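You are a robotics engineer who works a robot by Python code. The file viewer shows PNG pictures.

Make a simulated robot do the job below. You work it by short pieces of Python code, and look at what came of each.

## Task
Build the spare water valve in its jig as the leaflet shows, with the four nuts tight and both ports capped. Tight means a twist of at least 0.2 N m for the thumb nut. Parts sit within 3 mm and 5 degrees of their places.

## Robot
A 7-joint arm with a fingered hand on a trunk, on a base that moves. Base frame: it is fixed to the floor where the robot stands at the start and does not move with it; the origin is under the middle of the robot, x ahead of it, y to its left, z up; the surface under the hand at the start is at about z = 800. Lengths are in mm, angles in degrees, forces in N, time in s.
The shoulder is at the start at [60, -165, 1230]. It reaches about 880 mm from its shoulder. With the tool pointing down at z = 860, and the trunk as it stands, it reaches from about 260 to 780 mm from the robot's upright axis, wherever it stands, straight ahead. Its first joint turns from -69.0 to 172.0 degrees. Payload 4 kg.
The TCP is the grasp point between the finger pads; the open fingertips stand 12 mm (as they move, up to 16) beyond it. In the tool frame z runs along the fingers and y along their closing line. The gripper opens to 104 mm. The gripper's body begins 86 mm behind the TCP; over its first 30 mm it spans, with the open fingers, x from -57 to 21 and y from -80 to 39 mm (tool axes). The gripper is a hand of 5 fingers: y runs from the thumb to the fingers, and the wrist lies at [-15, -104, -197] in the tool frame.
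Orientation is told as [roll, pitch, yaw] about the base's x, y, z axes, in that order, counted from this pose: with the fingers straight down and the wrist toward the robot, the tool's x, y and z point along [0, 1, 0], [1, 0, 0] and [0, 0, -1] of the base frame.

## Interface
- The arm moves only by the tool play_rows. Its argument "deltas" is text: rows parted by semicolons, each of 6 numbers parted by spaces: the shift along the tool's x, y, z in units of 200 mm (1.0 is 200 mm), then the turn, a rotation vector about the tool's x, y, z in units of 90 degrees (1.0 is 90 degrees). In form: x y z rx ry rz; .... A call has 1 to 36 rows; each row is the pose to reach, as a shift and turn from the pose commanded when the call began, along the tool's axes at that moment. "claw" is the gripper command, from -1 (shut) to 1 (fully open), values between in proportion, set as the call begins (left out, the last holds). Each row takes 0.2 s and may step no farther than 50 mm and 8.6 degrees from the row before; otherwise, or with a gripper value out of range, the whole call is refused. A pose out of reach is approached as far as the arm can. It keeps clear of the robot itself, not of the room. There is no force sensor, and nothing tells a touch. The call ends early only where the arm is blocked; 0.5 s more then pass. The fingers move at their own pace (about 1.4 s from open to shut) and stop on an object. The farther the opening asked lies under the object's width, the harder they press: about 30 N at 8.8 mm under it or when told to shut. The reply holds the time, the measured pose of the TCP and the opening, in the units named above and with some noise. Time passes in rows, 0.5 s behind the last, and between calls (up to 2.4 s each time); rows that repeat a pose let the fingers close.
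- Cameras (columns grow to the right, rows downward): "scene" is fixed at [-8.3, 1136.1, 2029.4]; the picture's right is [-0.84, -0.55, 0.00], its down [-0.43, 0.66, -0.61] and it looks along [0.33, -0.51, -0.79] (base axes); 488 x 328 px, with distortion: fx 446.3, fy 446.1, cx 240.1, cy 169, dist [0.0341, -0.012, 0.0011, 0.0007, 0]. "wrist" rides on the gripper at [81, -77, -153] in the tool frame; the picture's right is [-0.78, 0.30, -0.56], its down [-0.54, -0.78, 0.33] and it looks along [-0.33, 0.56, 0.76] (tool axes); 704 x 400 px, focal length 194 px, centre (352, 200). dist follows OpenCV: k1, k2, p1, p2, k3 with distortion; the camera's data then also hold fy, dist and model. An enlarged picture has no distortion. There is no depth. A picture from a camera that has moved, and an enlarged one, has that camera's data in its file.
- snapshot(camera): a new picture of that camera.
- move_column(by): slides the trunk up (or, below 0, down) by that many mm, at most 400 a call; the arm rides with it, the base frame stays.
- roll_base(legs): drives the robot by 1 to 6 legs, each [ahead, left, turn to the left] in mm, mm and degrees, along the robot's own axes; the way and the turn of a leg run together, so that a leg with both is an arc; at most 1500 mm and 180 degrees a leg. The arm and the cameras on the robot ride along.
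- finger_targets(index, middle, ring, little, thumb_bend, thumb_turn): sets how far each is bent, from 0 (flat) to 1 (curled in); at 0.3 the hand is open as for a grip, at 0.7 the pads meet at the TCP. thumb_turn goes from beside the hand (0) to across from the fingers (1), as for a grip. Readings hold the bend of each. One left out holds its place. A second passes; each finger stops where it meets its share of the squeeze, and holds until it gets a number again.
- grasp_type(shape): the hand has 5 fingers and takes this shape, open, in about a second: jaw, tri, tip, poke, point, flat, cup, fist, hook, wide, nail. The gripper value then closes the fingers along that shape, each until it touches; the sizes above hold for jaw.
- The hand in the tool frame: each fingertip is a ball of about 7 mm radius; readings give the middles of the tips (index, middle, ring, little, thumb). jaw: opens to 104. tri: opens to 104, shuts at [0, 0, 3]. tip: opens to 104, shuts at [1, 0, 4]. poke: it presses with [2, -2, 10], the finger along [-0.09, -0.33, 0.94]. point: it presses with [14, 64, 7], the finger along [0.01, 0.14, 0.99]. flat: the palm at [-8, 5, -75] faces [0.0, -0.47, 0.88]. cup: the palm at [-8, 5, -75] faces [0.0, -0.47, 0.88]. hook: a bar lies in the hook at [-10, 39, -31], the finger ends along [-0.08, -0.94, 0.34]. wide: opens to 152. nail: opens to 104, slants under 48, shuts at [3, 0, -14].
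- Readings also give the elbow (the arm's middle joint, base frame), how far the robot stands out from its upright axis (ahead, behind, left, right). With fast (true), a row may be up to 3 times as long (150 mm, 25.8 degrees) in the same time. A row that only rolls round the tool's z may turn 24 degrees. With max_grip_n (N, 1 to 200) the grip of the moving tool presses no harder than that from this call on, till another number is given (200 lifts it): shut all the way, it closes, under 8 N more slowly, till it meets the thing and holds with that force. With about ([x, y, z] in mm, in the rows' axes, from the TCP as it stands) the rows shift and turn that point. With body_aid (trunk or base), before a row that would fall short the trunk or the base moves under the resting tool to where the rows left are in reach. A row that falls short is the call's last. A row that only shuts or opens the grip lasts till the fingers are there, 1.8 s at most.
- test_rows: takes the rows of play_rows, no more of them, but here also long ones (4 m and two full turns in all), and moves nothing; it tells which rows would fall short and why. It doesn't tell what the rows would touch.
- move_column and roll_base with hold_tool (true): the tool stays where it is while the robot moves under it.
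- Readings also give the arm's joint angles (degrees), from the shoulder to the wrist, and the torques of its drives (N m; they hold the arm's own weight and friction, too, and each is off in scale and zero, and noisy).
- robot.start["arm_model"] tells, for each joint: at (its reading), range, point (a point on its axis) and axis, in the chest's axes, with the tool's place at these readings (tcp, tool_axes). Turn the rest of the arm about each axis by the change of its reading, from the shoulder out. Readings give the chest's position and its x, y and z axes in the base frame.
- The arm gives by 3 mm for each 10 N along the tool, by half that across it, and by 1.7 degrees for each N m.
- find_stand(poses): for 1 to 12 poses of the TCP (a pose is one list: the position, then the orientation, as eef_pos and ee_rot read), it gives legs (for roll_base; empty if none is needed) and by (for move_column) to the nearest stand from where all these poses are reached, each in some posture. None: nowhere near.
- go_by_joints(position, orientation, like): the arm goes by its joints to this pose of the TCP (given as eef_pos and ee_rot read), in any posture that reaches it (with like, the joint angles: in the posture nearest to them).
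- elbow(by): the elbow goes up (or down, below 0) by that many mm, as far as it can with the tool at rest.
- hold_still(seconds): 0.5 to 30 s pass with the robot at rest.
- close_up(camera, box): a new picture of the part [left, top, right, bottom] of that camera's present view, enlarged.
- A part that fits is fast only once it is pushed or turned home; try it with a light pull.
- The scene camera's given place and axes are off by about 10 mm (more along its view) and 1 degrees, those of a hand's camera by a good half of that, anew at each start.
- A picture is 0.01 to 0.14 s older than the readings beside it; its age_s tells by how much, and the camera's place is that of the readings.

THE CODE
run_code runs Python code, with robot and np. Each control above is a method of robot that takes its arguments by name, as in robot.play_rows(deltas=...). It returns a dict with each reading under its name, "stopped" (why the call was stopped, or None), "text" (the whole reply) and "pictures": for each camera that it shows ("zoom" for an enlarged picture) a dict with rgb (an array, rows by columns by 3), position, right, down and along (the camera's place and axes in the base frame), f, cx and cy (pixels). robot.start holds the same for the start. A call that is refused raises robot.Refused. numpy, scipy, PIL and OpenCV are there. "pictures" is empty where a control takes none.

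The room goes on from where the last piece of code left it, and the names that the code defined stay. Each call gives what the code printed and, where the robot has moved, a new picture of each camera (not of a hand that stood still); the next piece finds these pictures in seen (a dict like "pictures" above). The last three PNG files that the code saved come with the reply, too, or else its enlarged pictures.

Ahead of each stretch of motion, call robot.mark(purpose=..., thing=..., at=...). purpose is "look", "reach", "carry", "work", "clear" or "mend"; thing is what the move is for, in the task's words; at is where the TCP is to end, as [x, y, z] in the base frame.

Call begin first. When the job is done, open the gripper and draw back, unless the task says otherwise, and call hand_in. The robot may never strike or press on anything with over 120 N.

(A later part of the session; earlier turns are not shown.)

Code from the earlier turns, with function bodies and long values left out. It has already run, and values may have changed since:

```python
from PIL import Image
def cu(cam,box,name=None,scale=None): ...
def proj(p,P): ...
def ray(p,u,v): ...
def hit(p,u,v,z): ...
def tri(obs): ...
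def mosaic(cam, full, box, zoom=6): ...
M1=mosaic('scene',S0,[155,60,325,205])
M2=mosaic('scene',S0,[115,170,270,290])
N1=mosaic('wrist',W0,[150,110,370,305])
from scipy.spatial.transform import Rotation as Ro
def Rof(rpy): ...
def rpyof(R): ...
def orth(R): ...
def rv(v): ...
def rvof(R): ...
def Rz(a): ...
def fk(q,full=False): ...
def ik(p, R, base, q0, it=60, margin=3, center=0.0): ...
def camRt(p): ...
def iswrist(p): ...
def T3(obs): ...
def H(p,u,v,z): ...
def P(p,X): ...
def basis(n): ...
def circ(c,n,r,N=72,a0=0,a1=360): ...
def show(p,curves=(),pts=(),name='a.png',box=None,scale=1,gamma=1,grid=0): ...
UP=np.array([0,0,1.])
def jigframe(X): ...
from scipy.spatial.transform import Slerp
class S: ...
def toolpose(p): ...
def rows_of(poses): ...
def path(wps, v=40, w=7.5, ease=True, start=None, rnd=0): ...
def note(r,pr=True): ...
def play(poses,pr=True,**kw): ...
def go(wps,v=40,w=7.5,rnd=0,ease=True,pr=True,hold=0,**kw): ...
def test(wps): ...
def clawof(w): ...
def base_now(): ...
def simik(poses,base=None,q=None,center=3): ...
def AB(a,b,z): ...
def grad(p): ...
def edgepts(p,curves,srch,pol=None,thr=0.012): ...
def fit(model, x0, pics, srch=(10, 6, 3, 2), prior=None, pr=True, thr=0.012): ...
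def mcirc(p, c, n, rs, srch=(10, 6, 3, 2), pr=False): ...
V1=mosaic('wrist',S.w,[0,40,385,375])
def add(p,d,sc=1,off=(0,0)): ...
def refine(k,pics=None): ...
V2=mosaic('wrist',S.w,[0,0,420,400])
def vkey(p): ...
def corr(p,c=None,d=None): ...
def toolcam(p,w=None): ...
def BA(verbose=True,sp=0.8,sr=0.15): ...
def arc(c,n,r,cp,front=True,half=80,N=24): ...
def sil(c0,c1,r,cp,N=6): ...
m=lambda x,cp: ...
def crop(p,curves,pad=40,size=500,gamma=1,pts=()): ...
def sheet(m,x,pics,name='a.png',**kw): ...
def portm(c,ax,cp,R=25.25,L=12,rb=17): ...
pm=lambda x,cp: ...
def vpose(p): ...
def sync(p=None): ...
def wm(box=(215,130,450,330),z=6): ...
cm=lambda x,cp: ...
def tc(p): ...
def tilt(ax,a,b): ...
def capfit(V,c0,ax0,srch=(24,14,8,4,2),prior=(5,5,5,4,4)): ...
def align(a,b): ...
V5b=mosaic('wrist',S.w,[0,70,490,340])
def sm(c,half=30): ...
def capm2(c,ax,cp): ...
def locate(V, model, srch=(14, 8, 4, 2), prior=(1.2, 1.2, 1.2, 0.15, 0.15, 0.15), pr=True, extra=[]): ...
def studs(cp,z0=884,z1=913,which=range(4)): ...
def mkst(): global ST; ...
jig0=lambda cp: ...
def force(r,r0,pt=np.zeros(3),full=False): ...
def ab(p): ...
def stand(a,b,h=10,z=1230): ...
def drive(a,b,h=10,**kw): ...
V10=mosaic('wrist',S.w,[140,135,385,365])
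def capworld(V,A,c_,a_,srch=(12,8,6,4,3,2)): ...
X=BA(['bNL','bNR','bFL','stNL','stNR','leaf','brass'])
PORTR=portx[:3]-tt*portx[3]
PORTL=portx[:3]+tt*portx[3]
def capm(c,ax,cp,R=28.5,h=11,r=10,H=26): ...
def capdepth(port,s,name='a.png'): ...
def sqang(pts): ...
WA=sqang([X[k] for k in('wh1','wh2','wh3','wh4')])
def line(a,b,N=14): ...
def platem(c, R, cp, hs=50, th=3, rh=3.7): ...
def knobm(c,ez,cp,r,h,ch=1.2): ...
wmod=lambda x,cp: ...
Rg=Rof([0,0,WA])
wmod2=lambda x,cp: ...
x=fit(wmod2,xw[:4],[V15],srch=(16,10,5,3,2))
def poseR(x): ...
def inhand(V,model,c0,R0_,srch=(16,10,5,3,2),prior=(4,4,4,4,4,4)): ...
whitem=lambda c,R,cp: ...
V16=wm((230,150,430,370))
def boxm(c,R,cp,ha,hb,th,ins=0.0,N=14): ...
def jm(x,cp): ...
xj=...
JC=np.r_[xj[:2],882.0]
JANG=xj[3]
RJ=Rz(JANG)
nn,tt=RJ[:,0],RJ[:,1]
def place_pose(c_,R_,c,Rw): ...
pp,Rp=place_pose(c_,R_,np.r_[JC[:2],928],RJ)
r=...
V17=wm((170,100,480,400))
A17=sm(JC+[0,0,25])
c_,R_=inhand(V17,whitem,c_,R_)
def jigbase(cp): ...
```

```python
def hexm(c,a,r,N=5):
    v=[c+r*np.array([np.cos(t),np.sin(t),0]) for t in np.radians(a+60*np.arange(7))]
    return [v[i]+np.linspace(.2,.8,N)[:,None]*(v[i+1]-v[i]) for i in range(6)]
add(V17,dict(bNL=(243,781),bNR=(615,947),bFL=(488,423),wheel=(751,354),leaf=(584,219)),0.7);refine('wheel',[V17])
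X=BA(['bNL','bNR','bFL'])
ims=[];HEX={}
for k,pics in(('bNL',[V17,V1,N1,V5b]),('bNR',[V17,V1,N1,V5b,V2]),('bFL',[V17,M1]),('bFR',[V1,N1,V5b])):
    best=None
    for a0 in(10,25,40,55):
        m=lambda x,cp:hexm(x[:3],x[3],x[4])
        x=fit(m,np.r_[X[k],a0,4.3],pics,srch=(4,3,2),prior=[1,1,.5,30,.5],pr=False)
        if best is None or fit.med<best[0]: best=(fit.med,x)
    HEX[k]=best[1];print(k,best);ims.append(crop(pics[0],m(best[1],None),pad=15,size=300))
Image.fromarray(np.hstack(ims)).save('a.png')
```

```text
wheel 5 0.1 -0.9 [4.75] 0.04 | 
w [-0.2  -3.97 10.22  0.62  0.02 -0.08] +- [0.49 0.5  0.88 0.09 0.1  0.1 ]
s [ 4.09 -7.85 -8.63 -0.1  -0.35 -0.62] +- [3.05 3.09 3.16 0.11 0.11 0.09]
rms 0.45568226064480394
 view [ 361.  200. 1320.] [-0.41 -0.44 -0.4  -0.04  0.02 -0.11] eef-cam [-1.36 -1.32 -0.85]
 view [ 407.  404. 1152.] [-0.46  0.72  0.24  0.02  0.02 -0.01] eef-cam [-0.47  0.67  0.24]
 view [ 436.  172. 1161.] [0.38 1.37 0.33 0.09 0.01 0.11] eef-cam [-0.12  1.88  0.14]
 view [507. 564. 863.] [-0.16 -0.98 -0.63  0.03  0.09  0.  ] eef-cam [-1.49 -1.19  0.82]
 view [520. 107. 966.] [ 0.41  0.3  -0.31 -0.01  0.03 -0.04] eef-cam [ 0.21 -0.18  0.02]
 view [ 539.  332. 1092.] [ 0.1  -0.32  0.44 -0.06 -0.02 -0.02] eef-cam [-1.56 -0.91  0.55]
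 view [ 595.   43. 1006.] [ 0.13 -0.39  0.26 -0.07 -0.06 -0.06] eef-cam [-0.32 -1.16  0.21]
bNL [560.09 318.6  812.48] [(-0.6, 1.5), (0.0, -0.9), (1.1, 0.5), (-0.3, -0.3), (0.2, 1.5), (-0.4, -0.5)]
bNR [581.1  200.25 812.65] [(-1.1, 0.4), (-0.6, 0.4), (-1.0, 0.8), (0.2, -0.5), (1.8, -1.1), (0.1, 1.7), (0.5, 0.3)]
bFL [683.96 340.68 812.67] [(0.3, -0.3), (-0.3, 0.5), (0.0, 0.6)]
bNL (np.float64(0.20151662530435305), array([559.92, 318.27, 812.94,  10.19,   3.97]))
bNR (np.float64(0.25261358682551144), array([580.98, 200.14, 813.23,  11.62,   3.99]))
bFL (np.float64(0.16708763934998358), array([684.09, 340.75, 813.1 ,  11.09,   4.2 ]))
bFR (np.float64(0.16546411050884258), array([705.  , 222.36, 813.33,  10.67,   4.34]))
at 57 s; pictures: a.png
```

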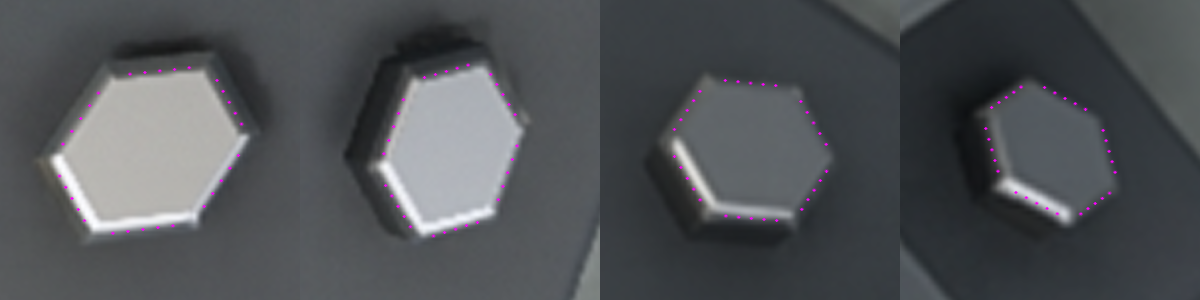

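```python
JC=np.array([632.6,270.3,882.0]);JANG=10.2;RJ=Rz(JANG);nn,tt=RJ[:,0],RJ[:,1];Bj=RJ.T
ST=[np.r_[JC[:2],915]+41*(a*nn+b*tt) for a,b in((1,-1),(-1,-1),(-1,1),(1,1))]
BOLT=[np.r_[JC[:2],813.1]+63*a*nn+60*b*tt for a,b in((1,-1),(-1,-1),(-1,1),(1,1))]
def bolts(which=range(4)):
    out=[]
    for i in which: out+=hexm(BOLT[i],10.2,4.1)
    return out
def wheelc(): return [circ(X['wheel'],UP,4.75,24)]
ref1=lambda cp:bolts([1,2,3])+wheelc()+capm2(PORTL-tt*9,tt,cp)
def inworld(V,A,model,c_,R_,srch=(5,3,2),prior=(3,3,3,3,3,3),size=600,gamma=0.8):
    p,R=vpose(V);c0=p+R@c_;R0_=R@R_
    m=lambda x,cp:model(x[:3],rv(x[3:6])@R0_,cp);pics=[V]+([A] if A is not None else [])
    x=fit(m,np.r_[c0,0,0,0],pics,srch=srch,prior=prior);sheet(m,x,pics,'a.png',size=size,gamma=gamma)
    c=x[:3];Rw=rv(x[3:6])@R0_
    print('obj-jig (n,t,z)',Bj@(c-JC),'rot',Bj@rvof(Rw@RJ.T))
    return c,Rw,R.T@(c-p),R.T@Rw
locate(V17,ref1,srch=(4,3,2))
inworld(V17,None,whitem,c_,R_)
c,Rw,c_,R_=inworld(V17,A17,whitem,c_,R_)
```

```text
locate [-0.15 -0.52  0.22 -0.05 -0.13  0.03] med 0.17 n 119
fit [632.39 269.55 926.55   0.19   0.46  -0.09] med 0.15 n 99
obj-jig (n,t,z) [-0.34 -0.7  44.55] rot [ 1.59  2.52 -2.37]
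fit [632.3  269.6  926.85   0.32   0.65  -0.07] med 0.36 n 199
obj-jig (n,t,z) [-0.42 -0.64 44.85] rot [ 1.75  2.69 -2.35]
at 57 s; pictures: a.png
```

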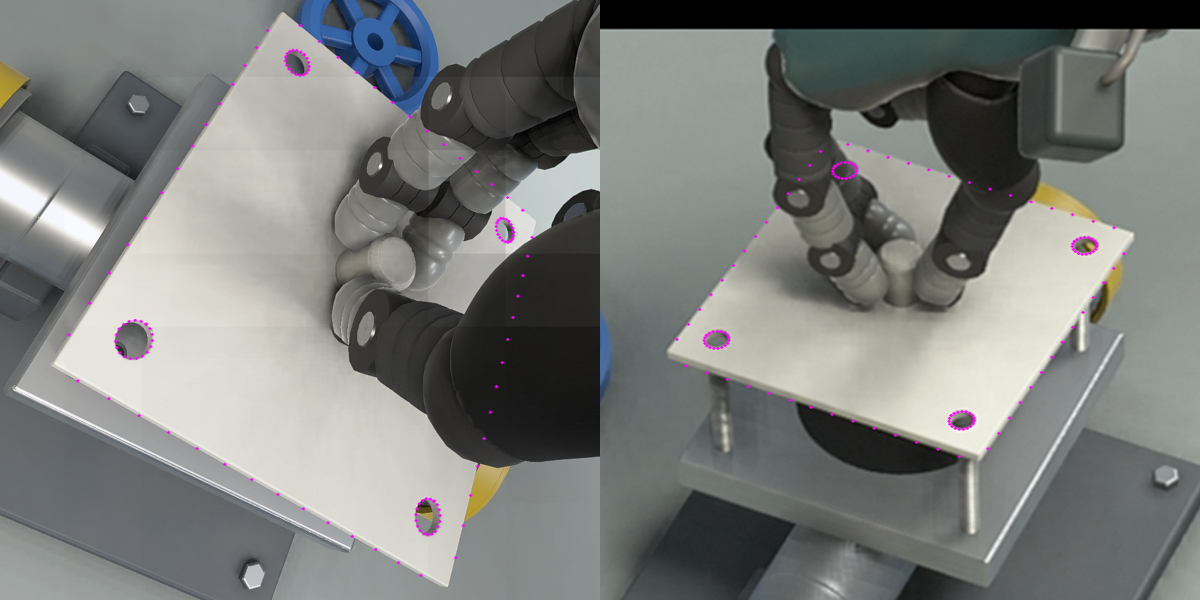

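```python
def step(c,Rw,v=4,w=2.5,via=None,**kw):
    # move so that the held object (c_,R_) gets to c,Rw ; S synced to the last located view
    pp,Rp=place_pose(c_,R_,c,Rw)
    return go(([place_pose(c_,R_,via,Rw)] if via is not None else [])+[(pp,Rp)],v=v,w=w,**kw)
def look(model,ref,box=(190,150,420,360),scene=True,**kw):
    global c_,R_,VV,AA
    VV=wm(box);AA=sm(JC+[0,0,25]) if scene else None
    locate(VV,ref,srch=(12,8,4,2),prior=(1.5,1.5,1.5,.2,.2,.2))
    c_,R_=inhand(VV,model,c_,R_,srch=(12,8,4,2))
    c,Rw,c_,R_=inworld(VV,AA,model,c_,R_,**kw)
    print('arm err',Bj@(vpose(VV)[0]-S.p),Bj@rvof(vpose(VV)[1]@S.R.T))
    return c,Rw
sync(V17)
step(np.r_[JC[:2],919.5],RJ)
c,Rw=look(whitem,ref1)
```

```text
t 58.5 stop None pos [630.4, 271.7, 933.4] rot [-1.9, -3.0, 14.4] w 5.5 | cam-pose [630.25 272.11 932.68] [-1.83 -2.78 14.25] | err [-0.88  3.    0.89] [-0.04  0.29 -0.12]
   q [75.0, 58.0, -87.9, 97.5, 50.0, -51.2, 48.0] tq [16.97, 2.43, 6.34, 0.83, -0.4, 0.66, 0.09] tips [8.9, 9.2, 4.6] [-8.6, 8.2, 4.1] [0.7, -9.6, 3.0]
locate [ 0.77 -0.44  0.34  0.05 -0.04  0.03] med 0.18 n 119
fit [ 1.13  1.11 12.57 -0.14 -0.15  0.1 ] med 0.14 n 98
fit [632.48 272.85 920.62   0.09   0.06   0.  ] med 0.27 n 185
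obj-jig (n,t,z) [ 0.33  2.53 38.62] rot [ 0.02  0.13 -0.19]
arm err [0.34 2.55 1.24] [ 0.05  0.25 -0.09]
at 59 s; pictures: scene, wrist, a.png
```

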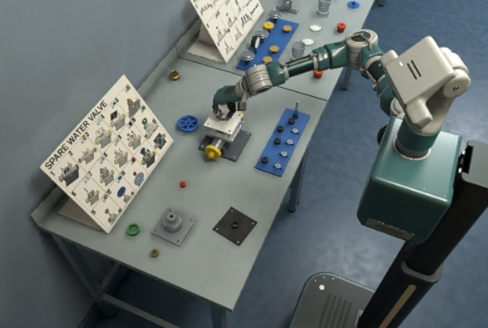

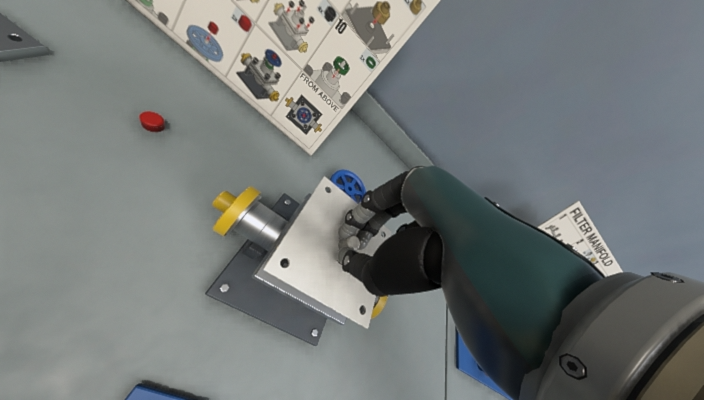

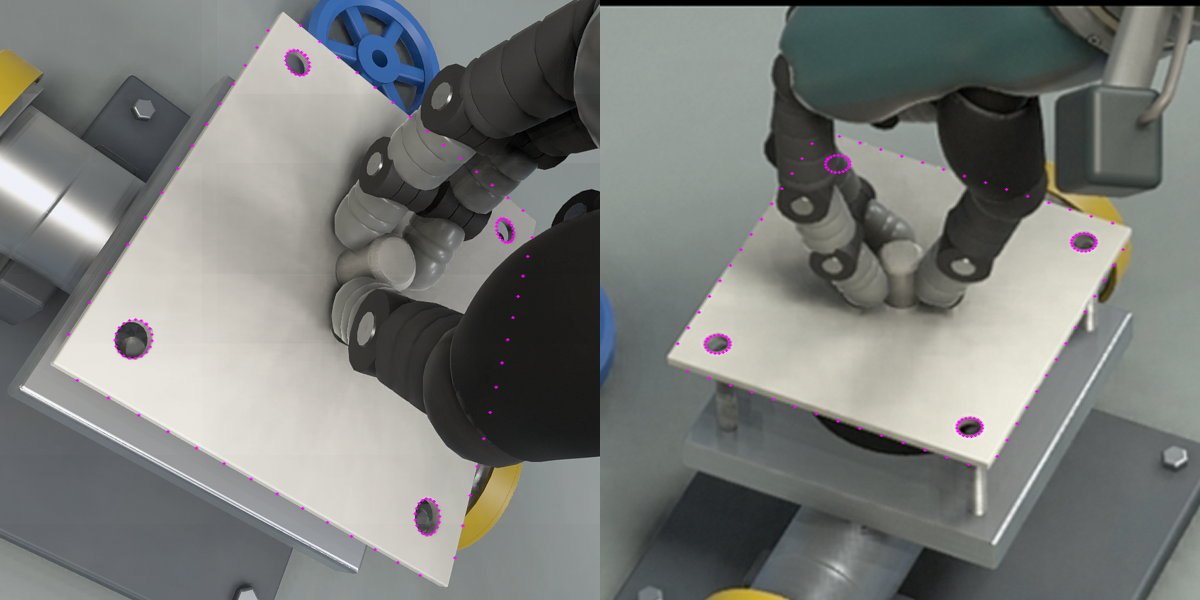

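```python
sync(VV)
step(np.r_[JC[:2],919.2],RJ,hold=1)
c,Rw=look(whitem,ref1,size=400)
```

```text
t 59.4 stop None pos [630.9, 268.6, 932.2] rot [-2.2, -2.9, 14.7] w 5.5 | cam-pose [630.24 268.91 931.53] [-1.9  -2.81 14.51] | err [-0.87 -0.21 -0.07] [-0.11  0.12  0.04]
   q [74.8, 58.2, -88.0, 97.2, 50.2, -50.7, 47.3] tq [16.9, 1.92, 6.34, 0.82, -0.44, 0.68, 0.08] tips [8.9, 9.2, 4.6] [-8.6, 8.2, 4.1] [0.7, -9.6, 3.0]
locate [ 1.34 -0.41 -0.01 -0.05 -0.05  0.03] med 0.2 n 124
fit [ 1.14  1.11 12.58 -0.06 -0.13  0.02] med 0.18 n 98
fit [633.07 269.62 919.06   0.1    0.06   0.03] med 0.28 n 165
obj-jig (n,t,z) [ 0.34 -0.75 37.06] rot [-0.15  0.07  0.07]
arm err [ 0.35 -0.7  -0.08] [-0.14  0.1   0.06]
at 59 s; pictures: scene, wrist, a.png
```

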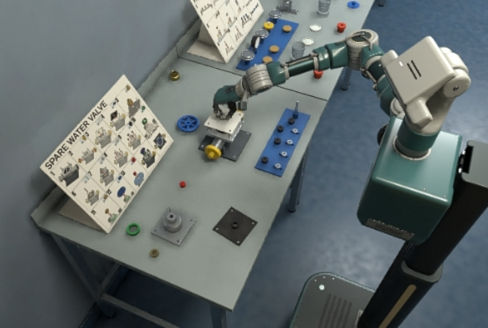

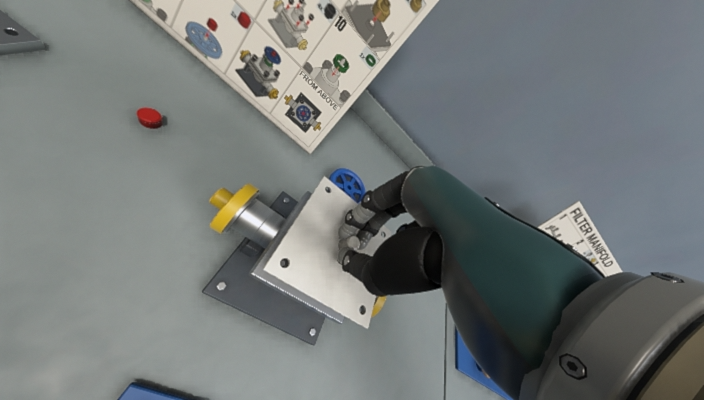

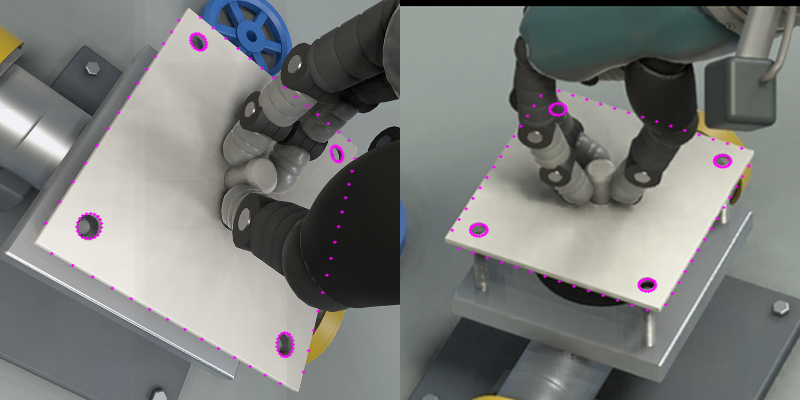

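```python
rfree=S.r
go([(S.p+0.3*tt-0.3*nn-7*UP,None)],v=2.5)
print('F',Bj@force(S.r,rfree))
c,Rw=look(whitem,ref1,size=600)
```

```text
t 60.6 stop None pos [630.3, 269.7, 925.4] rot [-2.2, -2.9, 14.7] w 5.8 | cam-pose [630.88 269.83 925.18] [-1.91 -2.83 14.58] | err [0.11 0.47 0.57] [-0.11  0.1   0.11]
   q [74.1, 58.0, -88.0, 97.0, 49.4, -50.2, 47.8] tq [17.13, 2.4, 6.17, 0.31, -0.42, 0.81, 0.07] tips [8.9, 9.2, 4.6] [-8.6, 8.2, 4.1] [0.7, -9.6, 3.0]
F [ 1.18  0.09 -0.92]
locate [ 0.04 -0.56 -0.01 -0.04 -0.04 -0.01] med 0.19 n 128
fit [ 1.    1.2  12.84 -0.68 -0.59 -0.06] med 0.35 n 77
fit [632.33 270.43 913.02   0.2    0.75  -0.01] med 0.3 n 150
obj-jig (n,t,z) [-0.24  0.18 31.02] rot [-0.35  0.05  0.14]
arm err [ 0.13 -0.12  0.56] [-0.14  0.09  0.09]
at 61 s; pictures: scene, wrist, a.png
```

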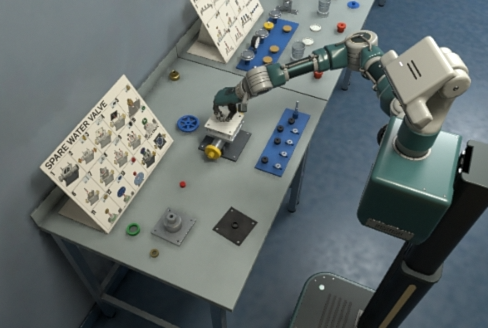

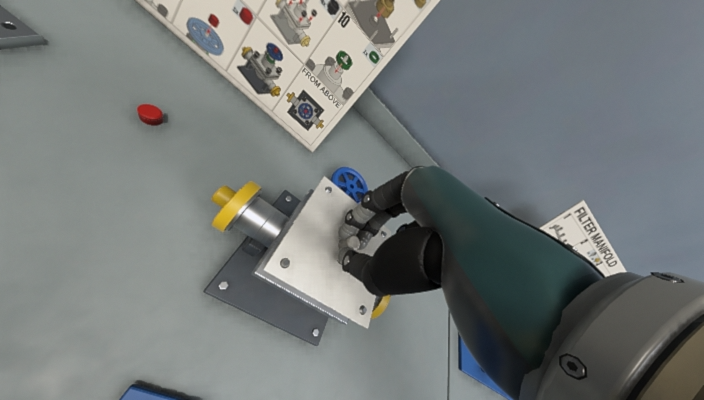

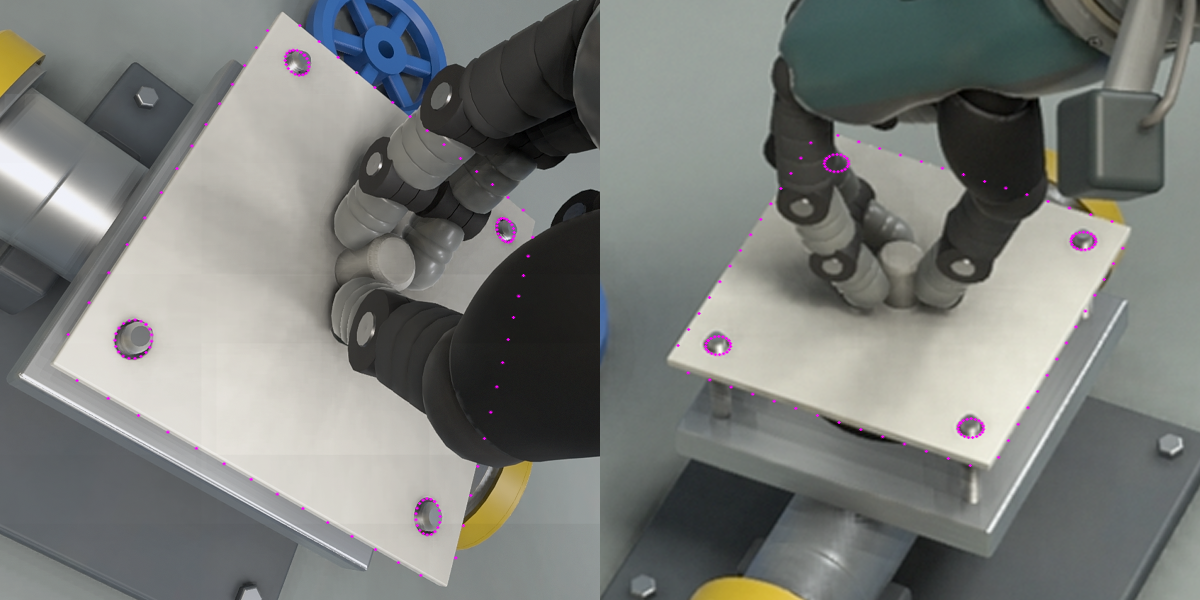

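```python
rfree=S.r
go([(S.p-28.5*UP,None)],v=6)
print('F',Bj@force(S.r,rfree))
c,Rw=look(whitem,ref1,size=600)
```

```text
t 62.7 stop None pos [629.7, 269.5, 897.8] rot [-2.2, -2.9, 14.7] w 6.8 | cam-pose [629.89 269.26 897.66] [-2.07 -2.87 14.53] | err [-0.88 -0.1   1.55] [-0.26  0.03  0.05]
   q [70.9, 57.0, -88.3, 95.2, 46.2, -47.6, 49.4] tq [15.45, 3.4, 5.4, 0.46, -0.32, 0.58, 0.01] tips [8.9, 9.2, 4.6] [-7.9, 8.0, 2.9] [0.8, -11.1, 1.7]
F [-1.1  -0.43 -1.13]
locate [ 0.6  -0.24 -0.67  0.05 -0.04  0.07] med 0.19 n 124
fit [ 1.18  0.89 12.7  -0.29  0.61  0.11] med 0.22 n 69
fit [631.62 270.42 884.72  -0.14   0.19  -0.08] med 0.35 n 149
obj-jig (n,t,z) [-0.94  0.29  2.72] rot [ 0.11 -0.05  0.01]
arm err [-0.33 -0.29  0.88] [-0.21  0.03  0.11]
at 63 s; pictures: scene, wrist, a.png
```

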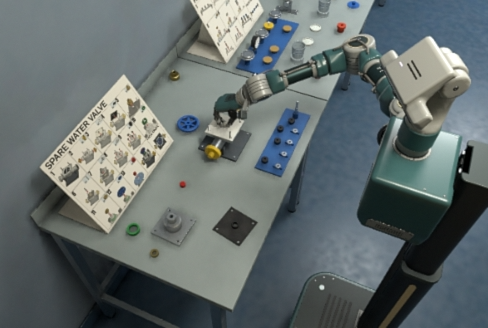

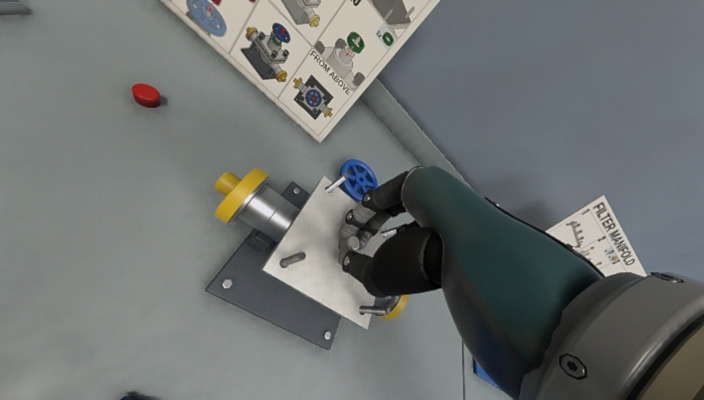

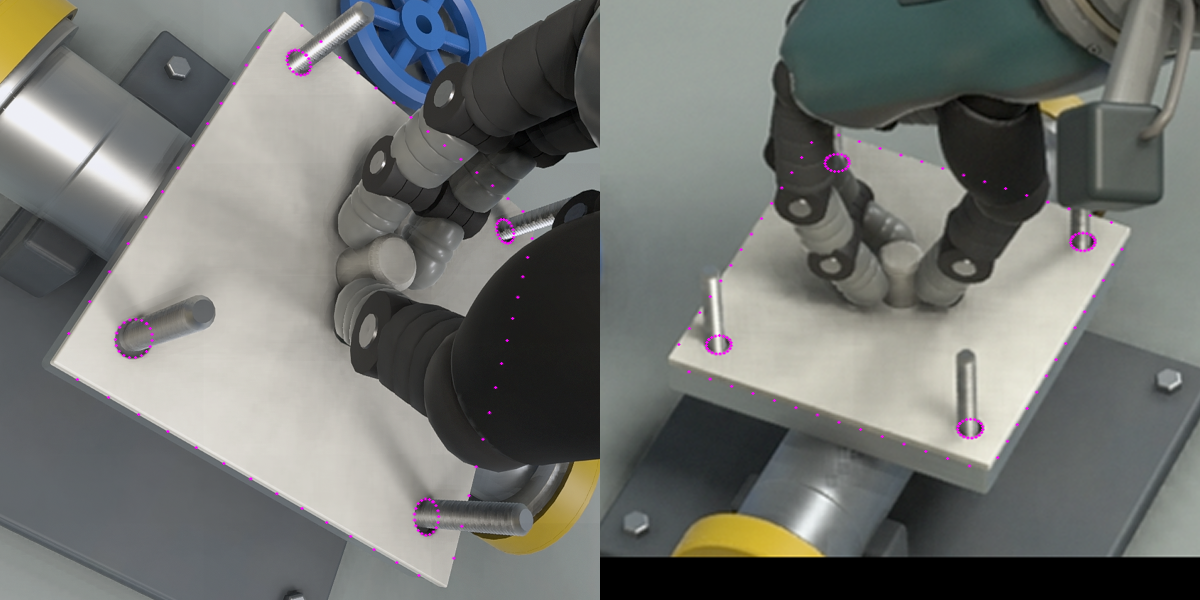

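```python
BL=np.mean([X[k] for k in('blk1','bl2','bl3','bl4')],0);BA_=sqang([X[k] for k in('blk1','bl2','bl3','bl4')])
def gam(p,g=0.55):
    q={k:v for k,v in p.items() if k!='g'};q['rgb']=(255*(p['rgb']/255.)**g).astype(np.uint8);return q
bmod=lambda x,cp:platem(x[:3],Rz(x[3]),cp,x[4],x[5])+knobm(x[:3],UP,cp,x[6],x[7])+[circ(x[:3]+UP*x[7],UP,x[8],30)]
pics=[gam(V10),gam(M2),gam(V5b)]
xb=fit(bmod,np.r_[BL,BA_,52,4,12,9,7.7],pics,srch=(6,4,3,2),thr=0.006);sheet(bmod,xb,pics,'b.png',size=600)
robot.mark(purpose='clear',thing='white diaphragm',at=[620,285,945])
play([(S.p,S.R)],claw=clawof(30),pr=False)
p0=S.p.copy();Rg=Rof([0,0,xb[3]])
go([(p0+[0,0,42],None)],v=25,pr=False,ease=False)
robot.mark(purpose='reach',thing='black backing diaphragm',at=[402,542,816])
r=go([(p0+[-60,70,55],Slerp([0,1],Ro.from_matrix([S.R,Rg]))(0.3).as_matrix()),(np.r_[xb[:2],880]+[25,-30,0],Rg),(np.r_[xb[:2],832],Rg)],v=45,rnd=1,claw=clawof(34));print(r['fingertips'])
V18=gam(wm((230,150,430,370)))
bmod2=lambda x,cp:bmod(np.r_[x,xb[4:]],cp)
x=fit(bmod2,xb[:4],[V18],srch=(16,10,5,3,2),thr=0.006);sheet(bmod2,x,[V18],size=800)
print(S.mR.T@(x[:3]-S.mp))
```

```text
fit [402.38 543.19 804.07  -0.97  51.96   3.56  11.86  10.19   7.61] med 0.19 n 427
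t 67.8 stop None pos [406.2, 541.2, 833.4] rot [-0.5, -0.3, -0.6] w 32.6 | cam-pose [404.95 540.76 833.62] [-0.32 -0.27 -0.81] | err [ 2.58 -2.43  1.62] [-0.32 -0.27  0.16]
   q [60.0, 17.6, -96.5, 109.4, 21.7, -95.9, 104.4] tq [15.91, -1.46, 5.0, 2.81, -0.5, 0.12, 0.0] tips [9.2, 24.4, 4.4] [-8.6, 24.3, 3.8] [0.4, -25.5, 3.4]
[[9.2, 24.4, 4.4], [-8.6, 24.3, 3.8], [-25.8, -7.1, -54.9], [-35.9, -9.3, -60.9], [0.4, -25.5, 3.4]]
fit [401.37 542.67 805.1   -1.01] med 0.33 n 135
[ 2.02 -3.74 28.49]
at 68 s; pictures: scene, wrist, b.png, a.png
```

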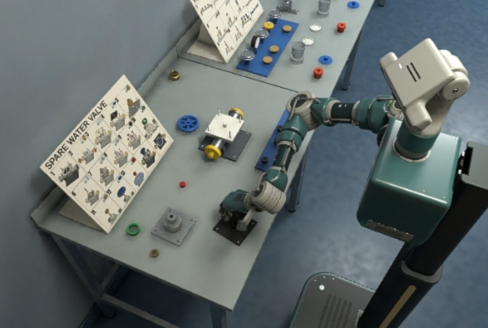

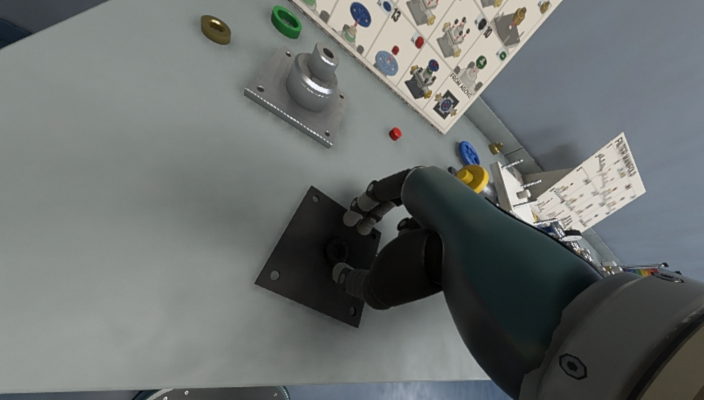

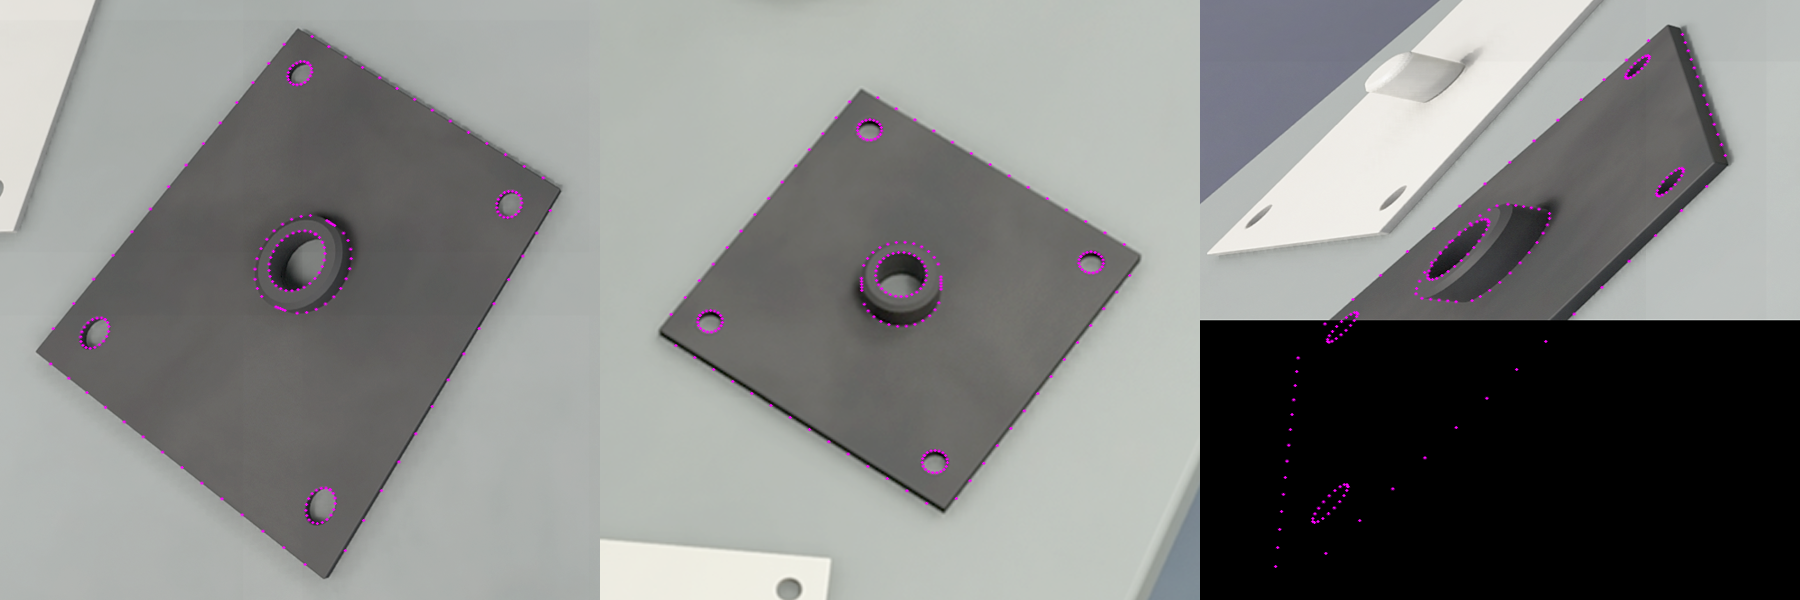

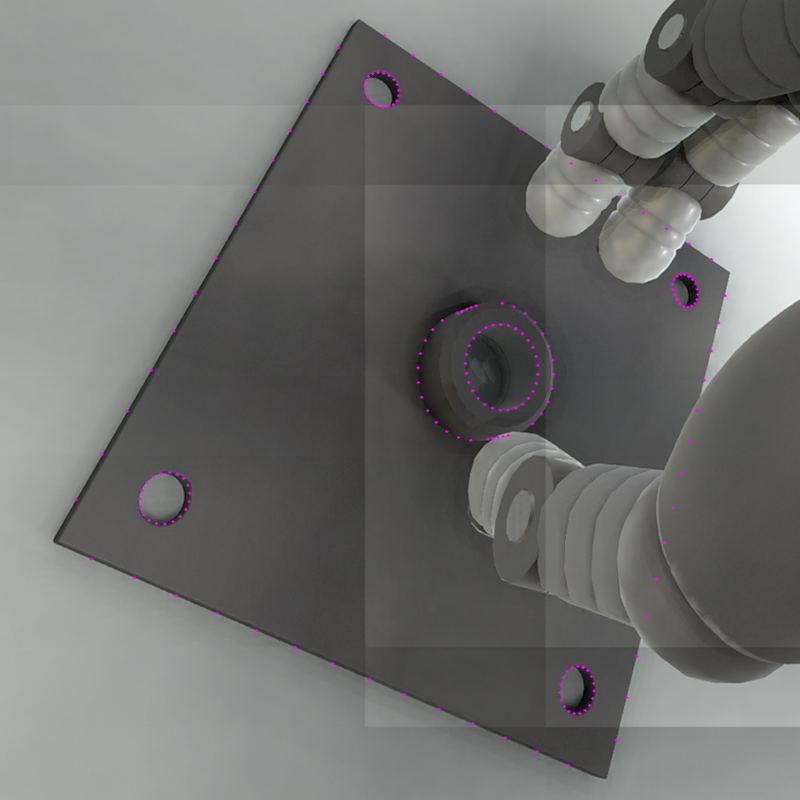

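```python
go([(xb[:3]-Rg@np.array([0,1.0,12.1]),Rg)],v=10,hold=1)
V19=gam(wm((230,150,430,370)))
blackm=lambda c,R,cp:platem(c,R,cp,52,3.6)
c_,R_=inhand(V19,blackm,[0,1,12.1],Rg.T@Rz(xb[3]),prior=(4,4,4,.3,.3,1));print(c_)
```

```text
t 68.9 stop None pos [400.8, 541.1, 816.0] rot [-0.3, -0.3, -0.7] w 33.0 | cam-pose [400.96 541.61 816.41] [-0.1  -0.13 -0.75] | err [-0.41 -1.59  0.25] [-0.11 -0.12  0.22]
   q [58.3, 17.4, -97.5, 108.1, 19.8, -94.6, 105.0] tq [14.43, -1.68, 4.18, 2.46, -0.33, 0.11, -0.01] tips [9.2, 24.4, 4.4] [-8.6, 24.3, 3.8] [-1.2, -25.3, 2.9]
fit [ 1.88  0.73 12.58  0.2   0.11  0.25] med 0.21 n 90
[ 1.88  0.73 12.58]
at 69 s; pictures: scene, wrist, 522_zoom.png, 523_zoom.png, 524_zoom.png
```

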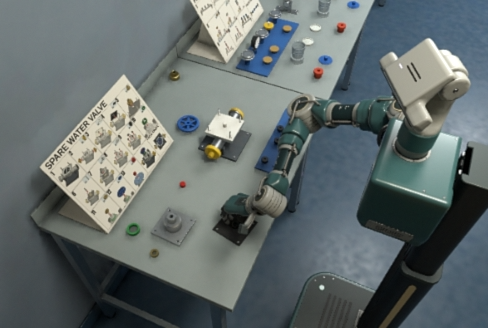

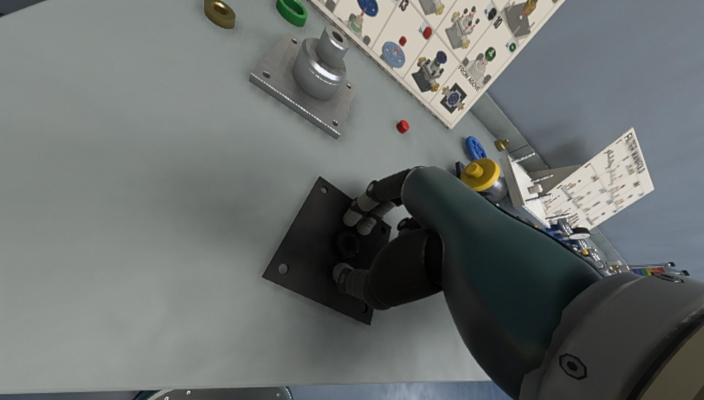

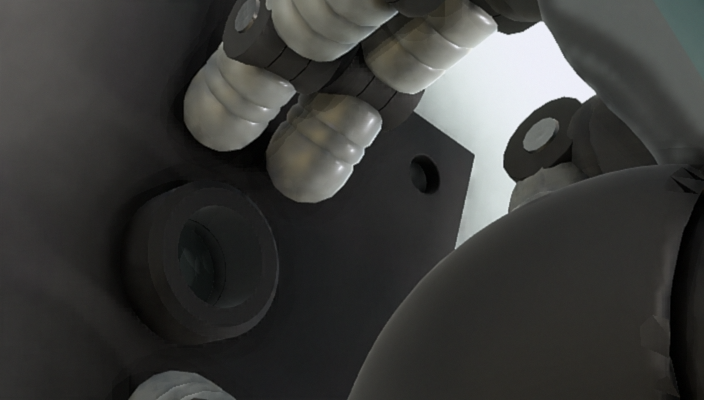

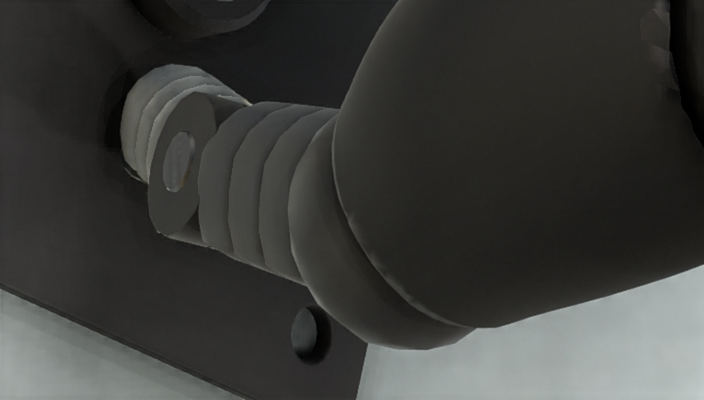

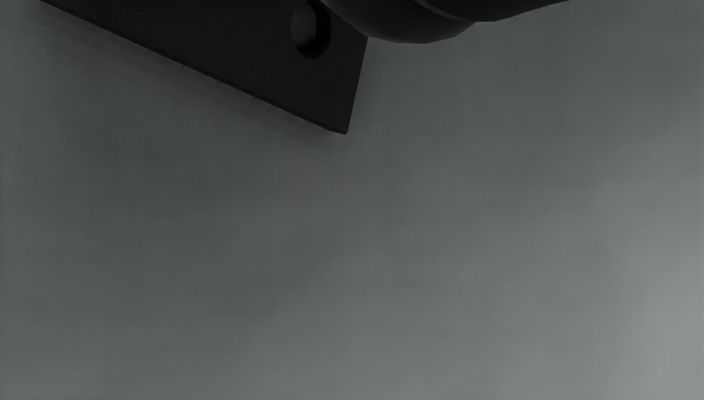

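```python
go([(S.p+S.R@np.array([1.7,0,-0.3]),None)],pr=False)
r=play([(S.p,S.R)]*5,claw=-1,max_grip_n=14);print(r['fingertips'])
robot.mark(purpose='carry',thing='black backing diaphragm',at=[632,270,900])
r=go([(S.p+[0,0,16],None)],v=8,ease=False)
V19=gam(wm((230,150,430,370)))
c_,R_=inhand(V19,blackm,[0,1,12.5],Rg.T@Rz(xb[3]));print(c_,rvof(R_@(Rg.T@Rz(xb[3])).T))
Image.fromarray(inhand.im).save('a.png')
```

```text
t 71.0 stop None pos [399.3, 542.7, 816.5] rot [-0.2, 0.1, -0.5] w 13.2 | cam-pose [399.69 542.85 816.75] [-0.06  0.1  -0.6 ] | err [-1.71 -2.05  0.28] [-0.05  0.1   0.38]
   q [58.3, 17.1, -97.3, 107.9, 20.1, -94.6, 104.8] tq [14.95, -0.59, 4.02, 1.13, -0.57, -0.01, 0.01] tips [8.9, 17.3, 4.7] [-9.1, 18.1, 3.5] [-0.1, -16.8, 4.4]
[[8.9, 17.3, 4.7], [-9.1, 18.1, 3.5], [-25.8, -7.1, -54.9], [-35.9, -9.3, -60.9], [-0.1, -16.8, 4.4]]
t 71.9 stop None pos [400.5, 543.1, 832.8] rot [-0.2, -0.3, -0.5] w 11.9 | cam-pose [400.46 543.21 832.44] [-0.28 -0.25 -0.77] | err [-0.94 -1.7  -0.03] [-0.29 -0.25  0.2 ]
   q [59.7, 17.0, -96.8, 109.5, 21.4, -96.4, 105.0] tq [16.2, -1.27, 4.8, 2.85, -0.53, 0.02, 0.02] tips [7.6, 9.0, 1.4] [-8.8, 8.1, 0.3] [1.7, 0.0, -1.1]
fit [ 2.63  0.04  8.74 -2.37  4.12 -2.46] med 0.27 n 40
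[2.63 0.04 8.74] [-2.37  4.12 -2.46]
at 72 s; pictures: scene, wrist, a.png
```

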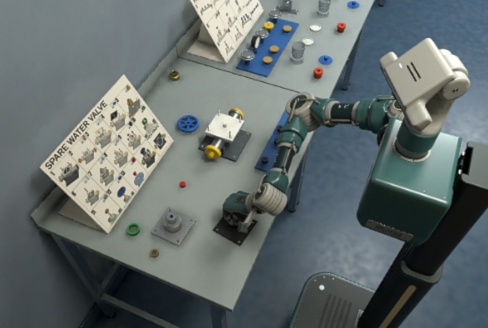

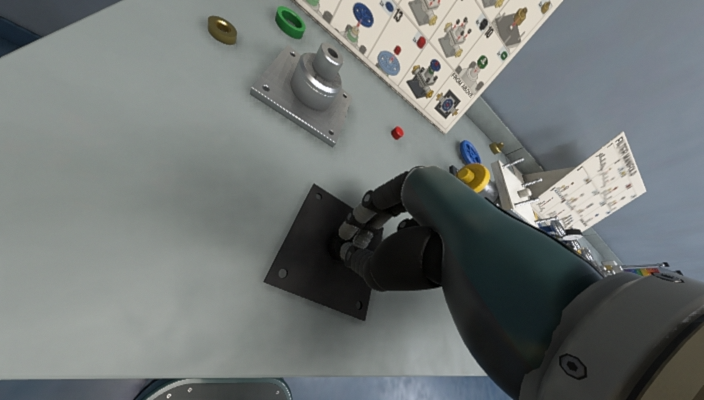

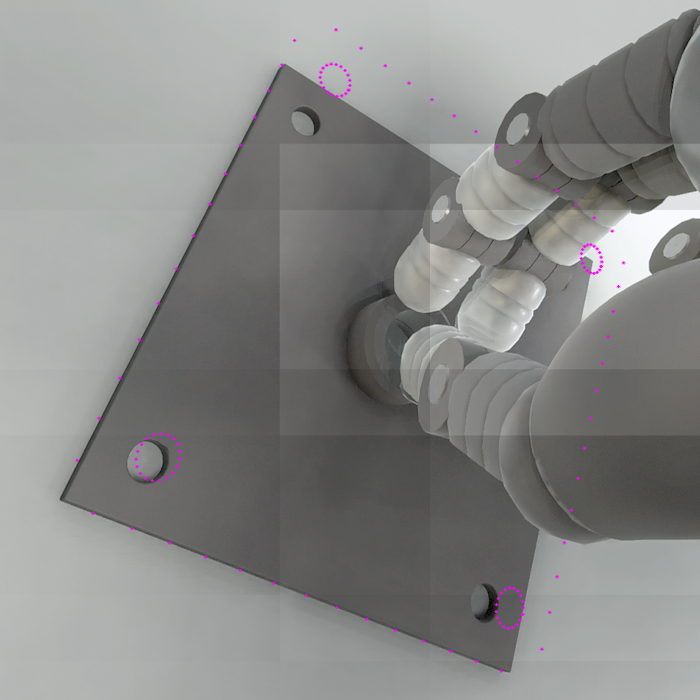

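```python
robot.mark(purpose='mend',thing='black backing diaphragm',at=[402,543,815])
r=robot.grasp_type(shape='nail');note(r);print(r['fingertips'])
r=play([(S.p,S.R)],claw=clawof(36),max_grip_n=8);print(r['fingertips'],r['bend'])
V20=gam(wm((230,150,430,370)));A20=gam(sm(xb[:3]))
x=fit(bmod2,xb[:4],[V20,A20],srch=(16,10,5,3,2),thr=0.006);sheet(bmod2,x,[V20,A20],size=800)
print(S.mR.T@(x[:3]-S.mp))
```

```text
t 73.2 stop None pos [399.5, 543.8, 831.3] rot [-0.4, -0.5, -0.6] w 95.2 | cam-pose [400.76 544.79 830.94] [-0.25 -0.14 -0.77] | err [-0.64 -0.12 -1.52] [-0.26 -0.14  0.21]
   q [59.6, 17.0, -96.8, 109.4, 21.4, -96.3, 104.9] tq [15.92, -2.22, 4.91, 2.71, -0.48, 0.06, 0.0] tips [1.8, 55.3, 4.0] [-8.5, -4.8, -44.7] [0.4, -56.9, 1.9]
[[1.8, 55.3, 4.0], [-8.5, -4.8, -44.7], [-25.1, -7.1, -55.1], [-35.3, -9.6, -61.3], [0.4, -56.9, 1.9]]
t 75.2 stop None pos [399.5, 543.9, 831.3] rot [-0.4, -0.5, -0.6] w 35.5 | cam-pose [400.78 544.82 830.93] [-0.24 -0.14 -0.76] | err [-0.63 -0.08 -1.53] [-0.25 -0.14  0.21]
   q [59.6, 17.0, -96.8, 109.4, 21.4, -96.3, 104.9] tq [16.04, -1.71, 4.69, 2.73, -0.53, 0.03, 0.01] tips [1.4, 23.7, -13.4] [-9.1, -3.9, -46.9] [0.7, -25.4, -15.1]
[[1.4, 23.7, -13.4], [-9.1, -3.9, -46.9], [-25.1, -7.1, -55.1], [-35.6, -7.8, -62.2], [0.7, -25.4, -15.1]] [0.68, 0.93, 0.95, 0.96, 0.46, 1.0]
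fit [402.21 543.45 803.46   1.46] med 0.56 n 228
[-1.24  1.38 27.48]
at 75 s; pictures: scene, wrist, a.png
```

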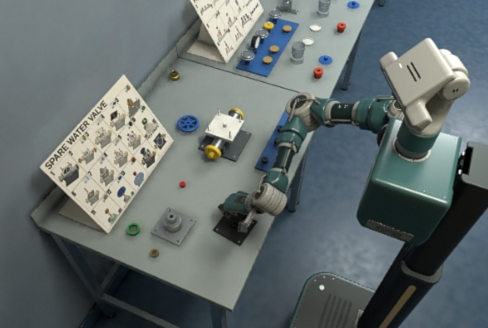

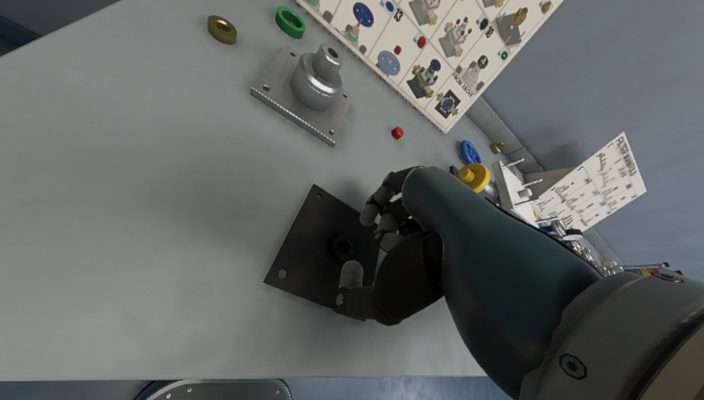

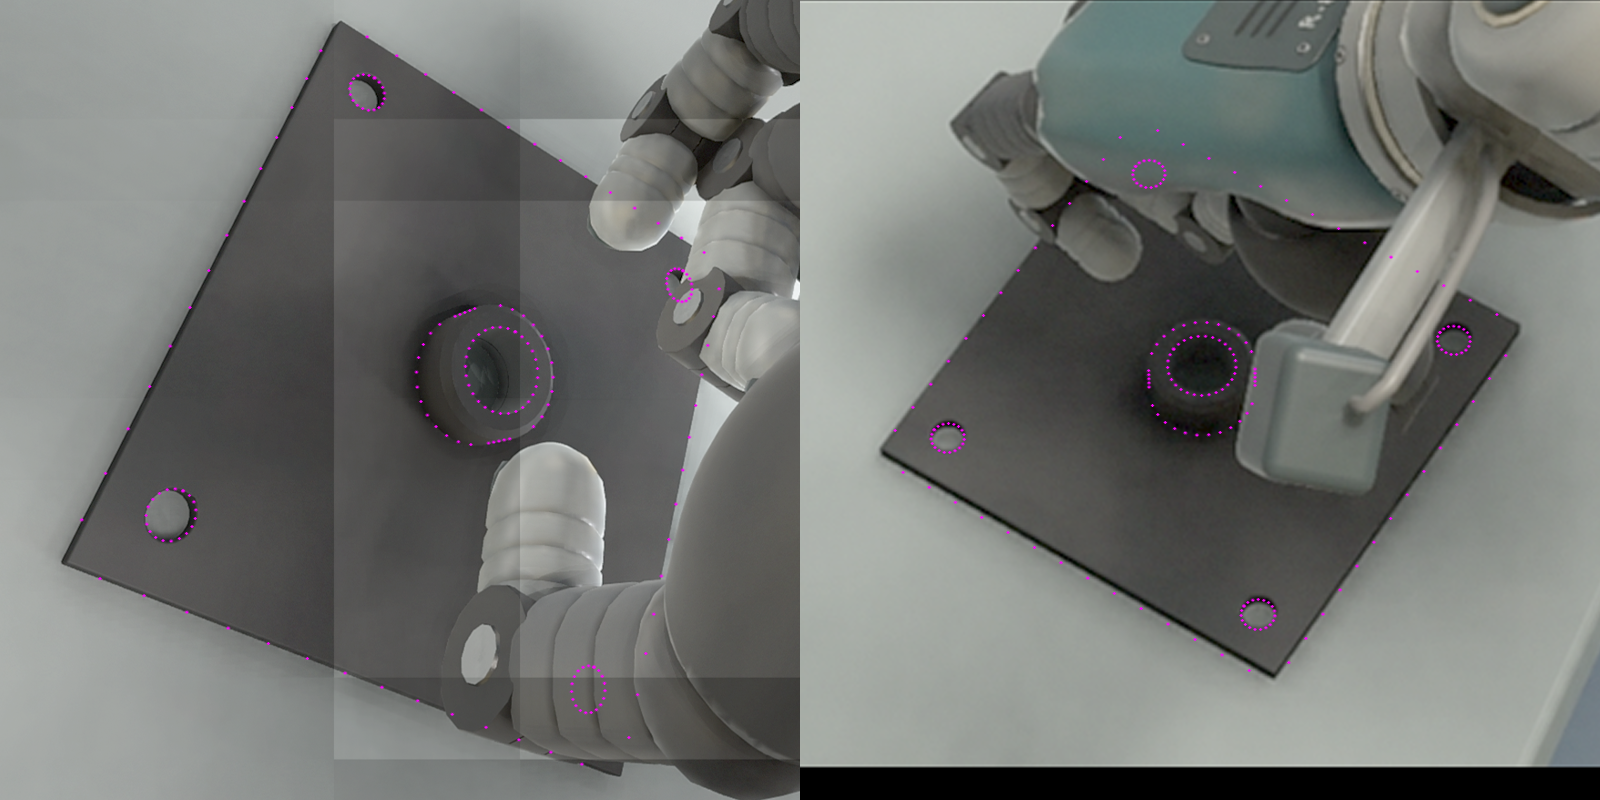

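```python
xb[:4]=[402.2,543.4,804.1,1.46]
rfree=S.r
S.p=S.p+0.6*(S.mp-S.p)
tg=np.r_[x[:2],803.7]-S.R@np.array([1.5,-0.8,-5.5])
r=go([(tg,None)],v=10,hold=1);print('F',force(r,rfree))
V21=gam(wm((230,150,430,370)))
c_,R_=inhand(V21,blackm,[1.5,-.8,-5.5],S.R.T@Rz(xb[3]),prior=(4,4,4,.3,.3,1));print(c_)
Image.fromarray(inhand.im).save('a.png')
```

```text
t 76.8 stop None pos [402.5, 539.3, 798.1] rot [-0.4, -0.5, -0.6] w 36.2 | cam-pose [402.86 540.8  797.19] [-0.26 -0.16 -0.74] | err [-0.12 -1.13 -1.01] [-0.26 -0.16  0.23]
   q [56.8, 17.1, -98.5, 105.6, 18.0, -92.5, 105.3] tq [15.12, -2.16, 4.58, 2.98, -0.52, 0.09, 0.02] tips [1.9, 24.3, -14.4] [-9.1, -3.9, -46.9] [0.7, -25.4, -15.1]
F [-0.41  0.28 -0.04]
fit [ 1.26  0.27 -5.68 -1.21 -0.07 -0.16] med 0.26 n 60
[ 1.26  0.27 -5.68]
at 77 s; pictures: scene, wrist, a.png
```

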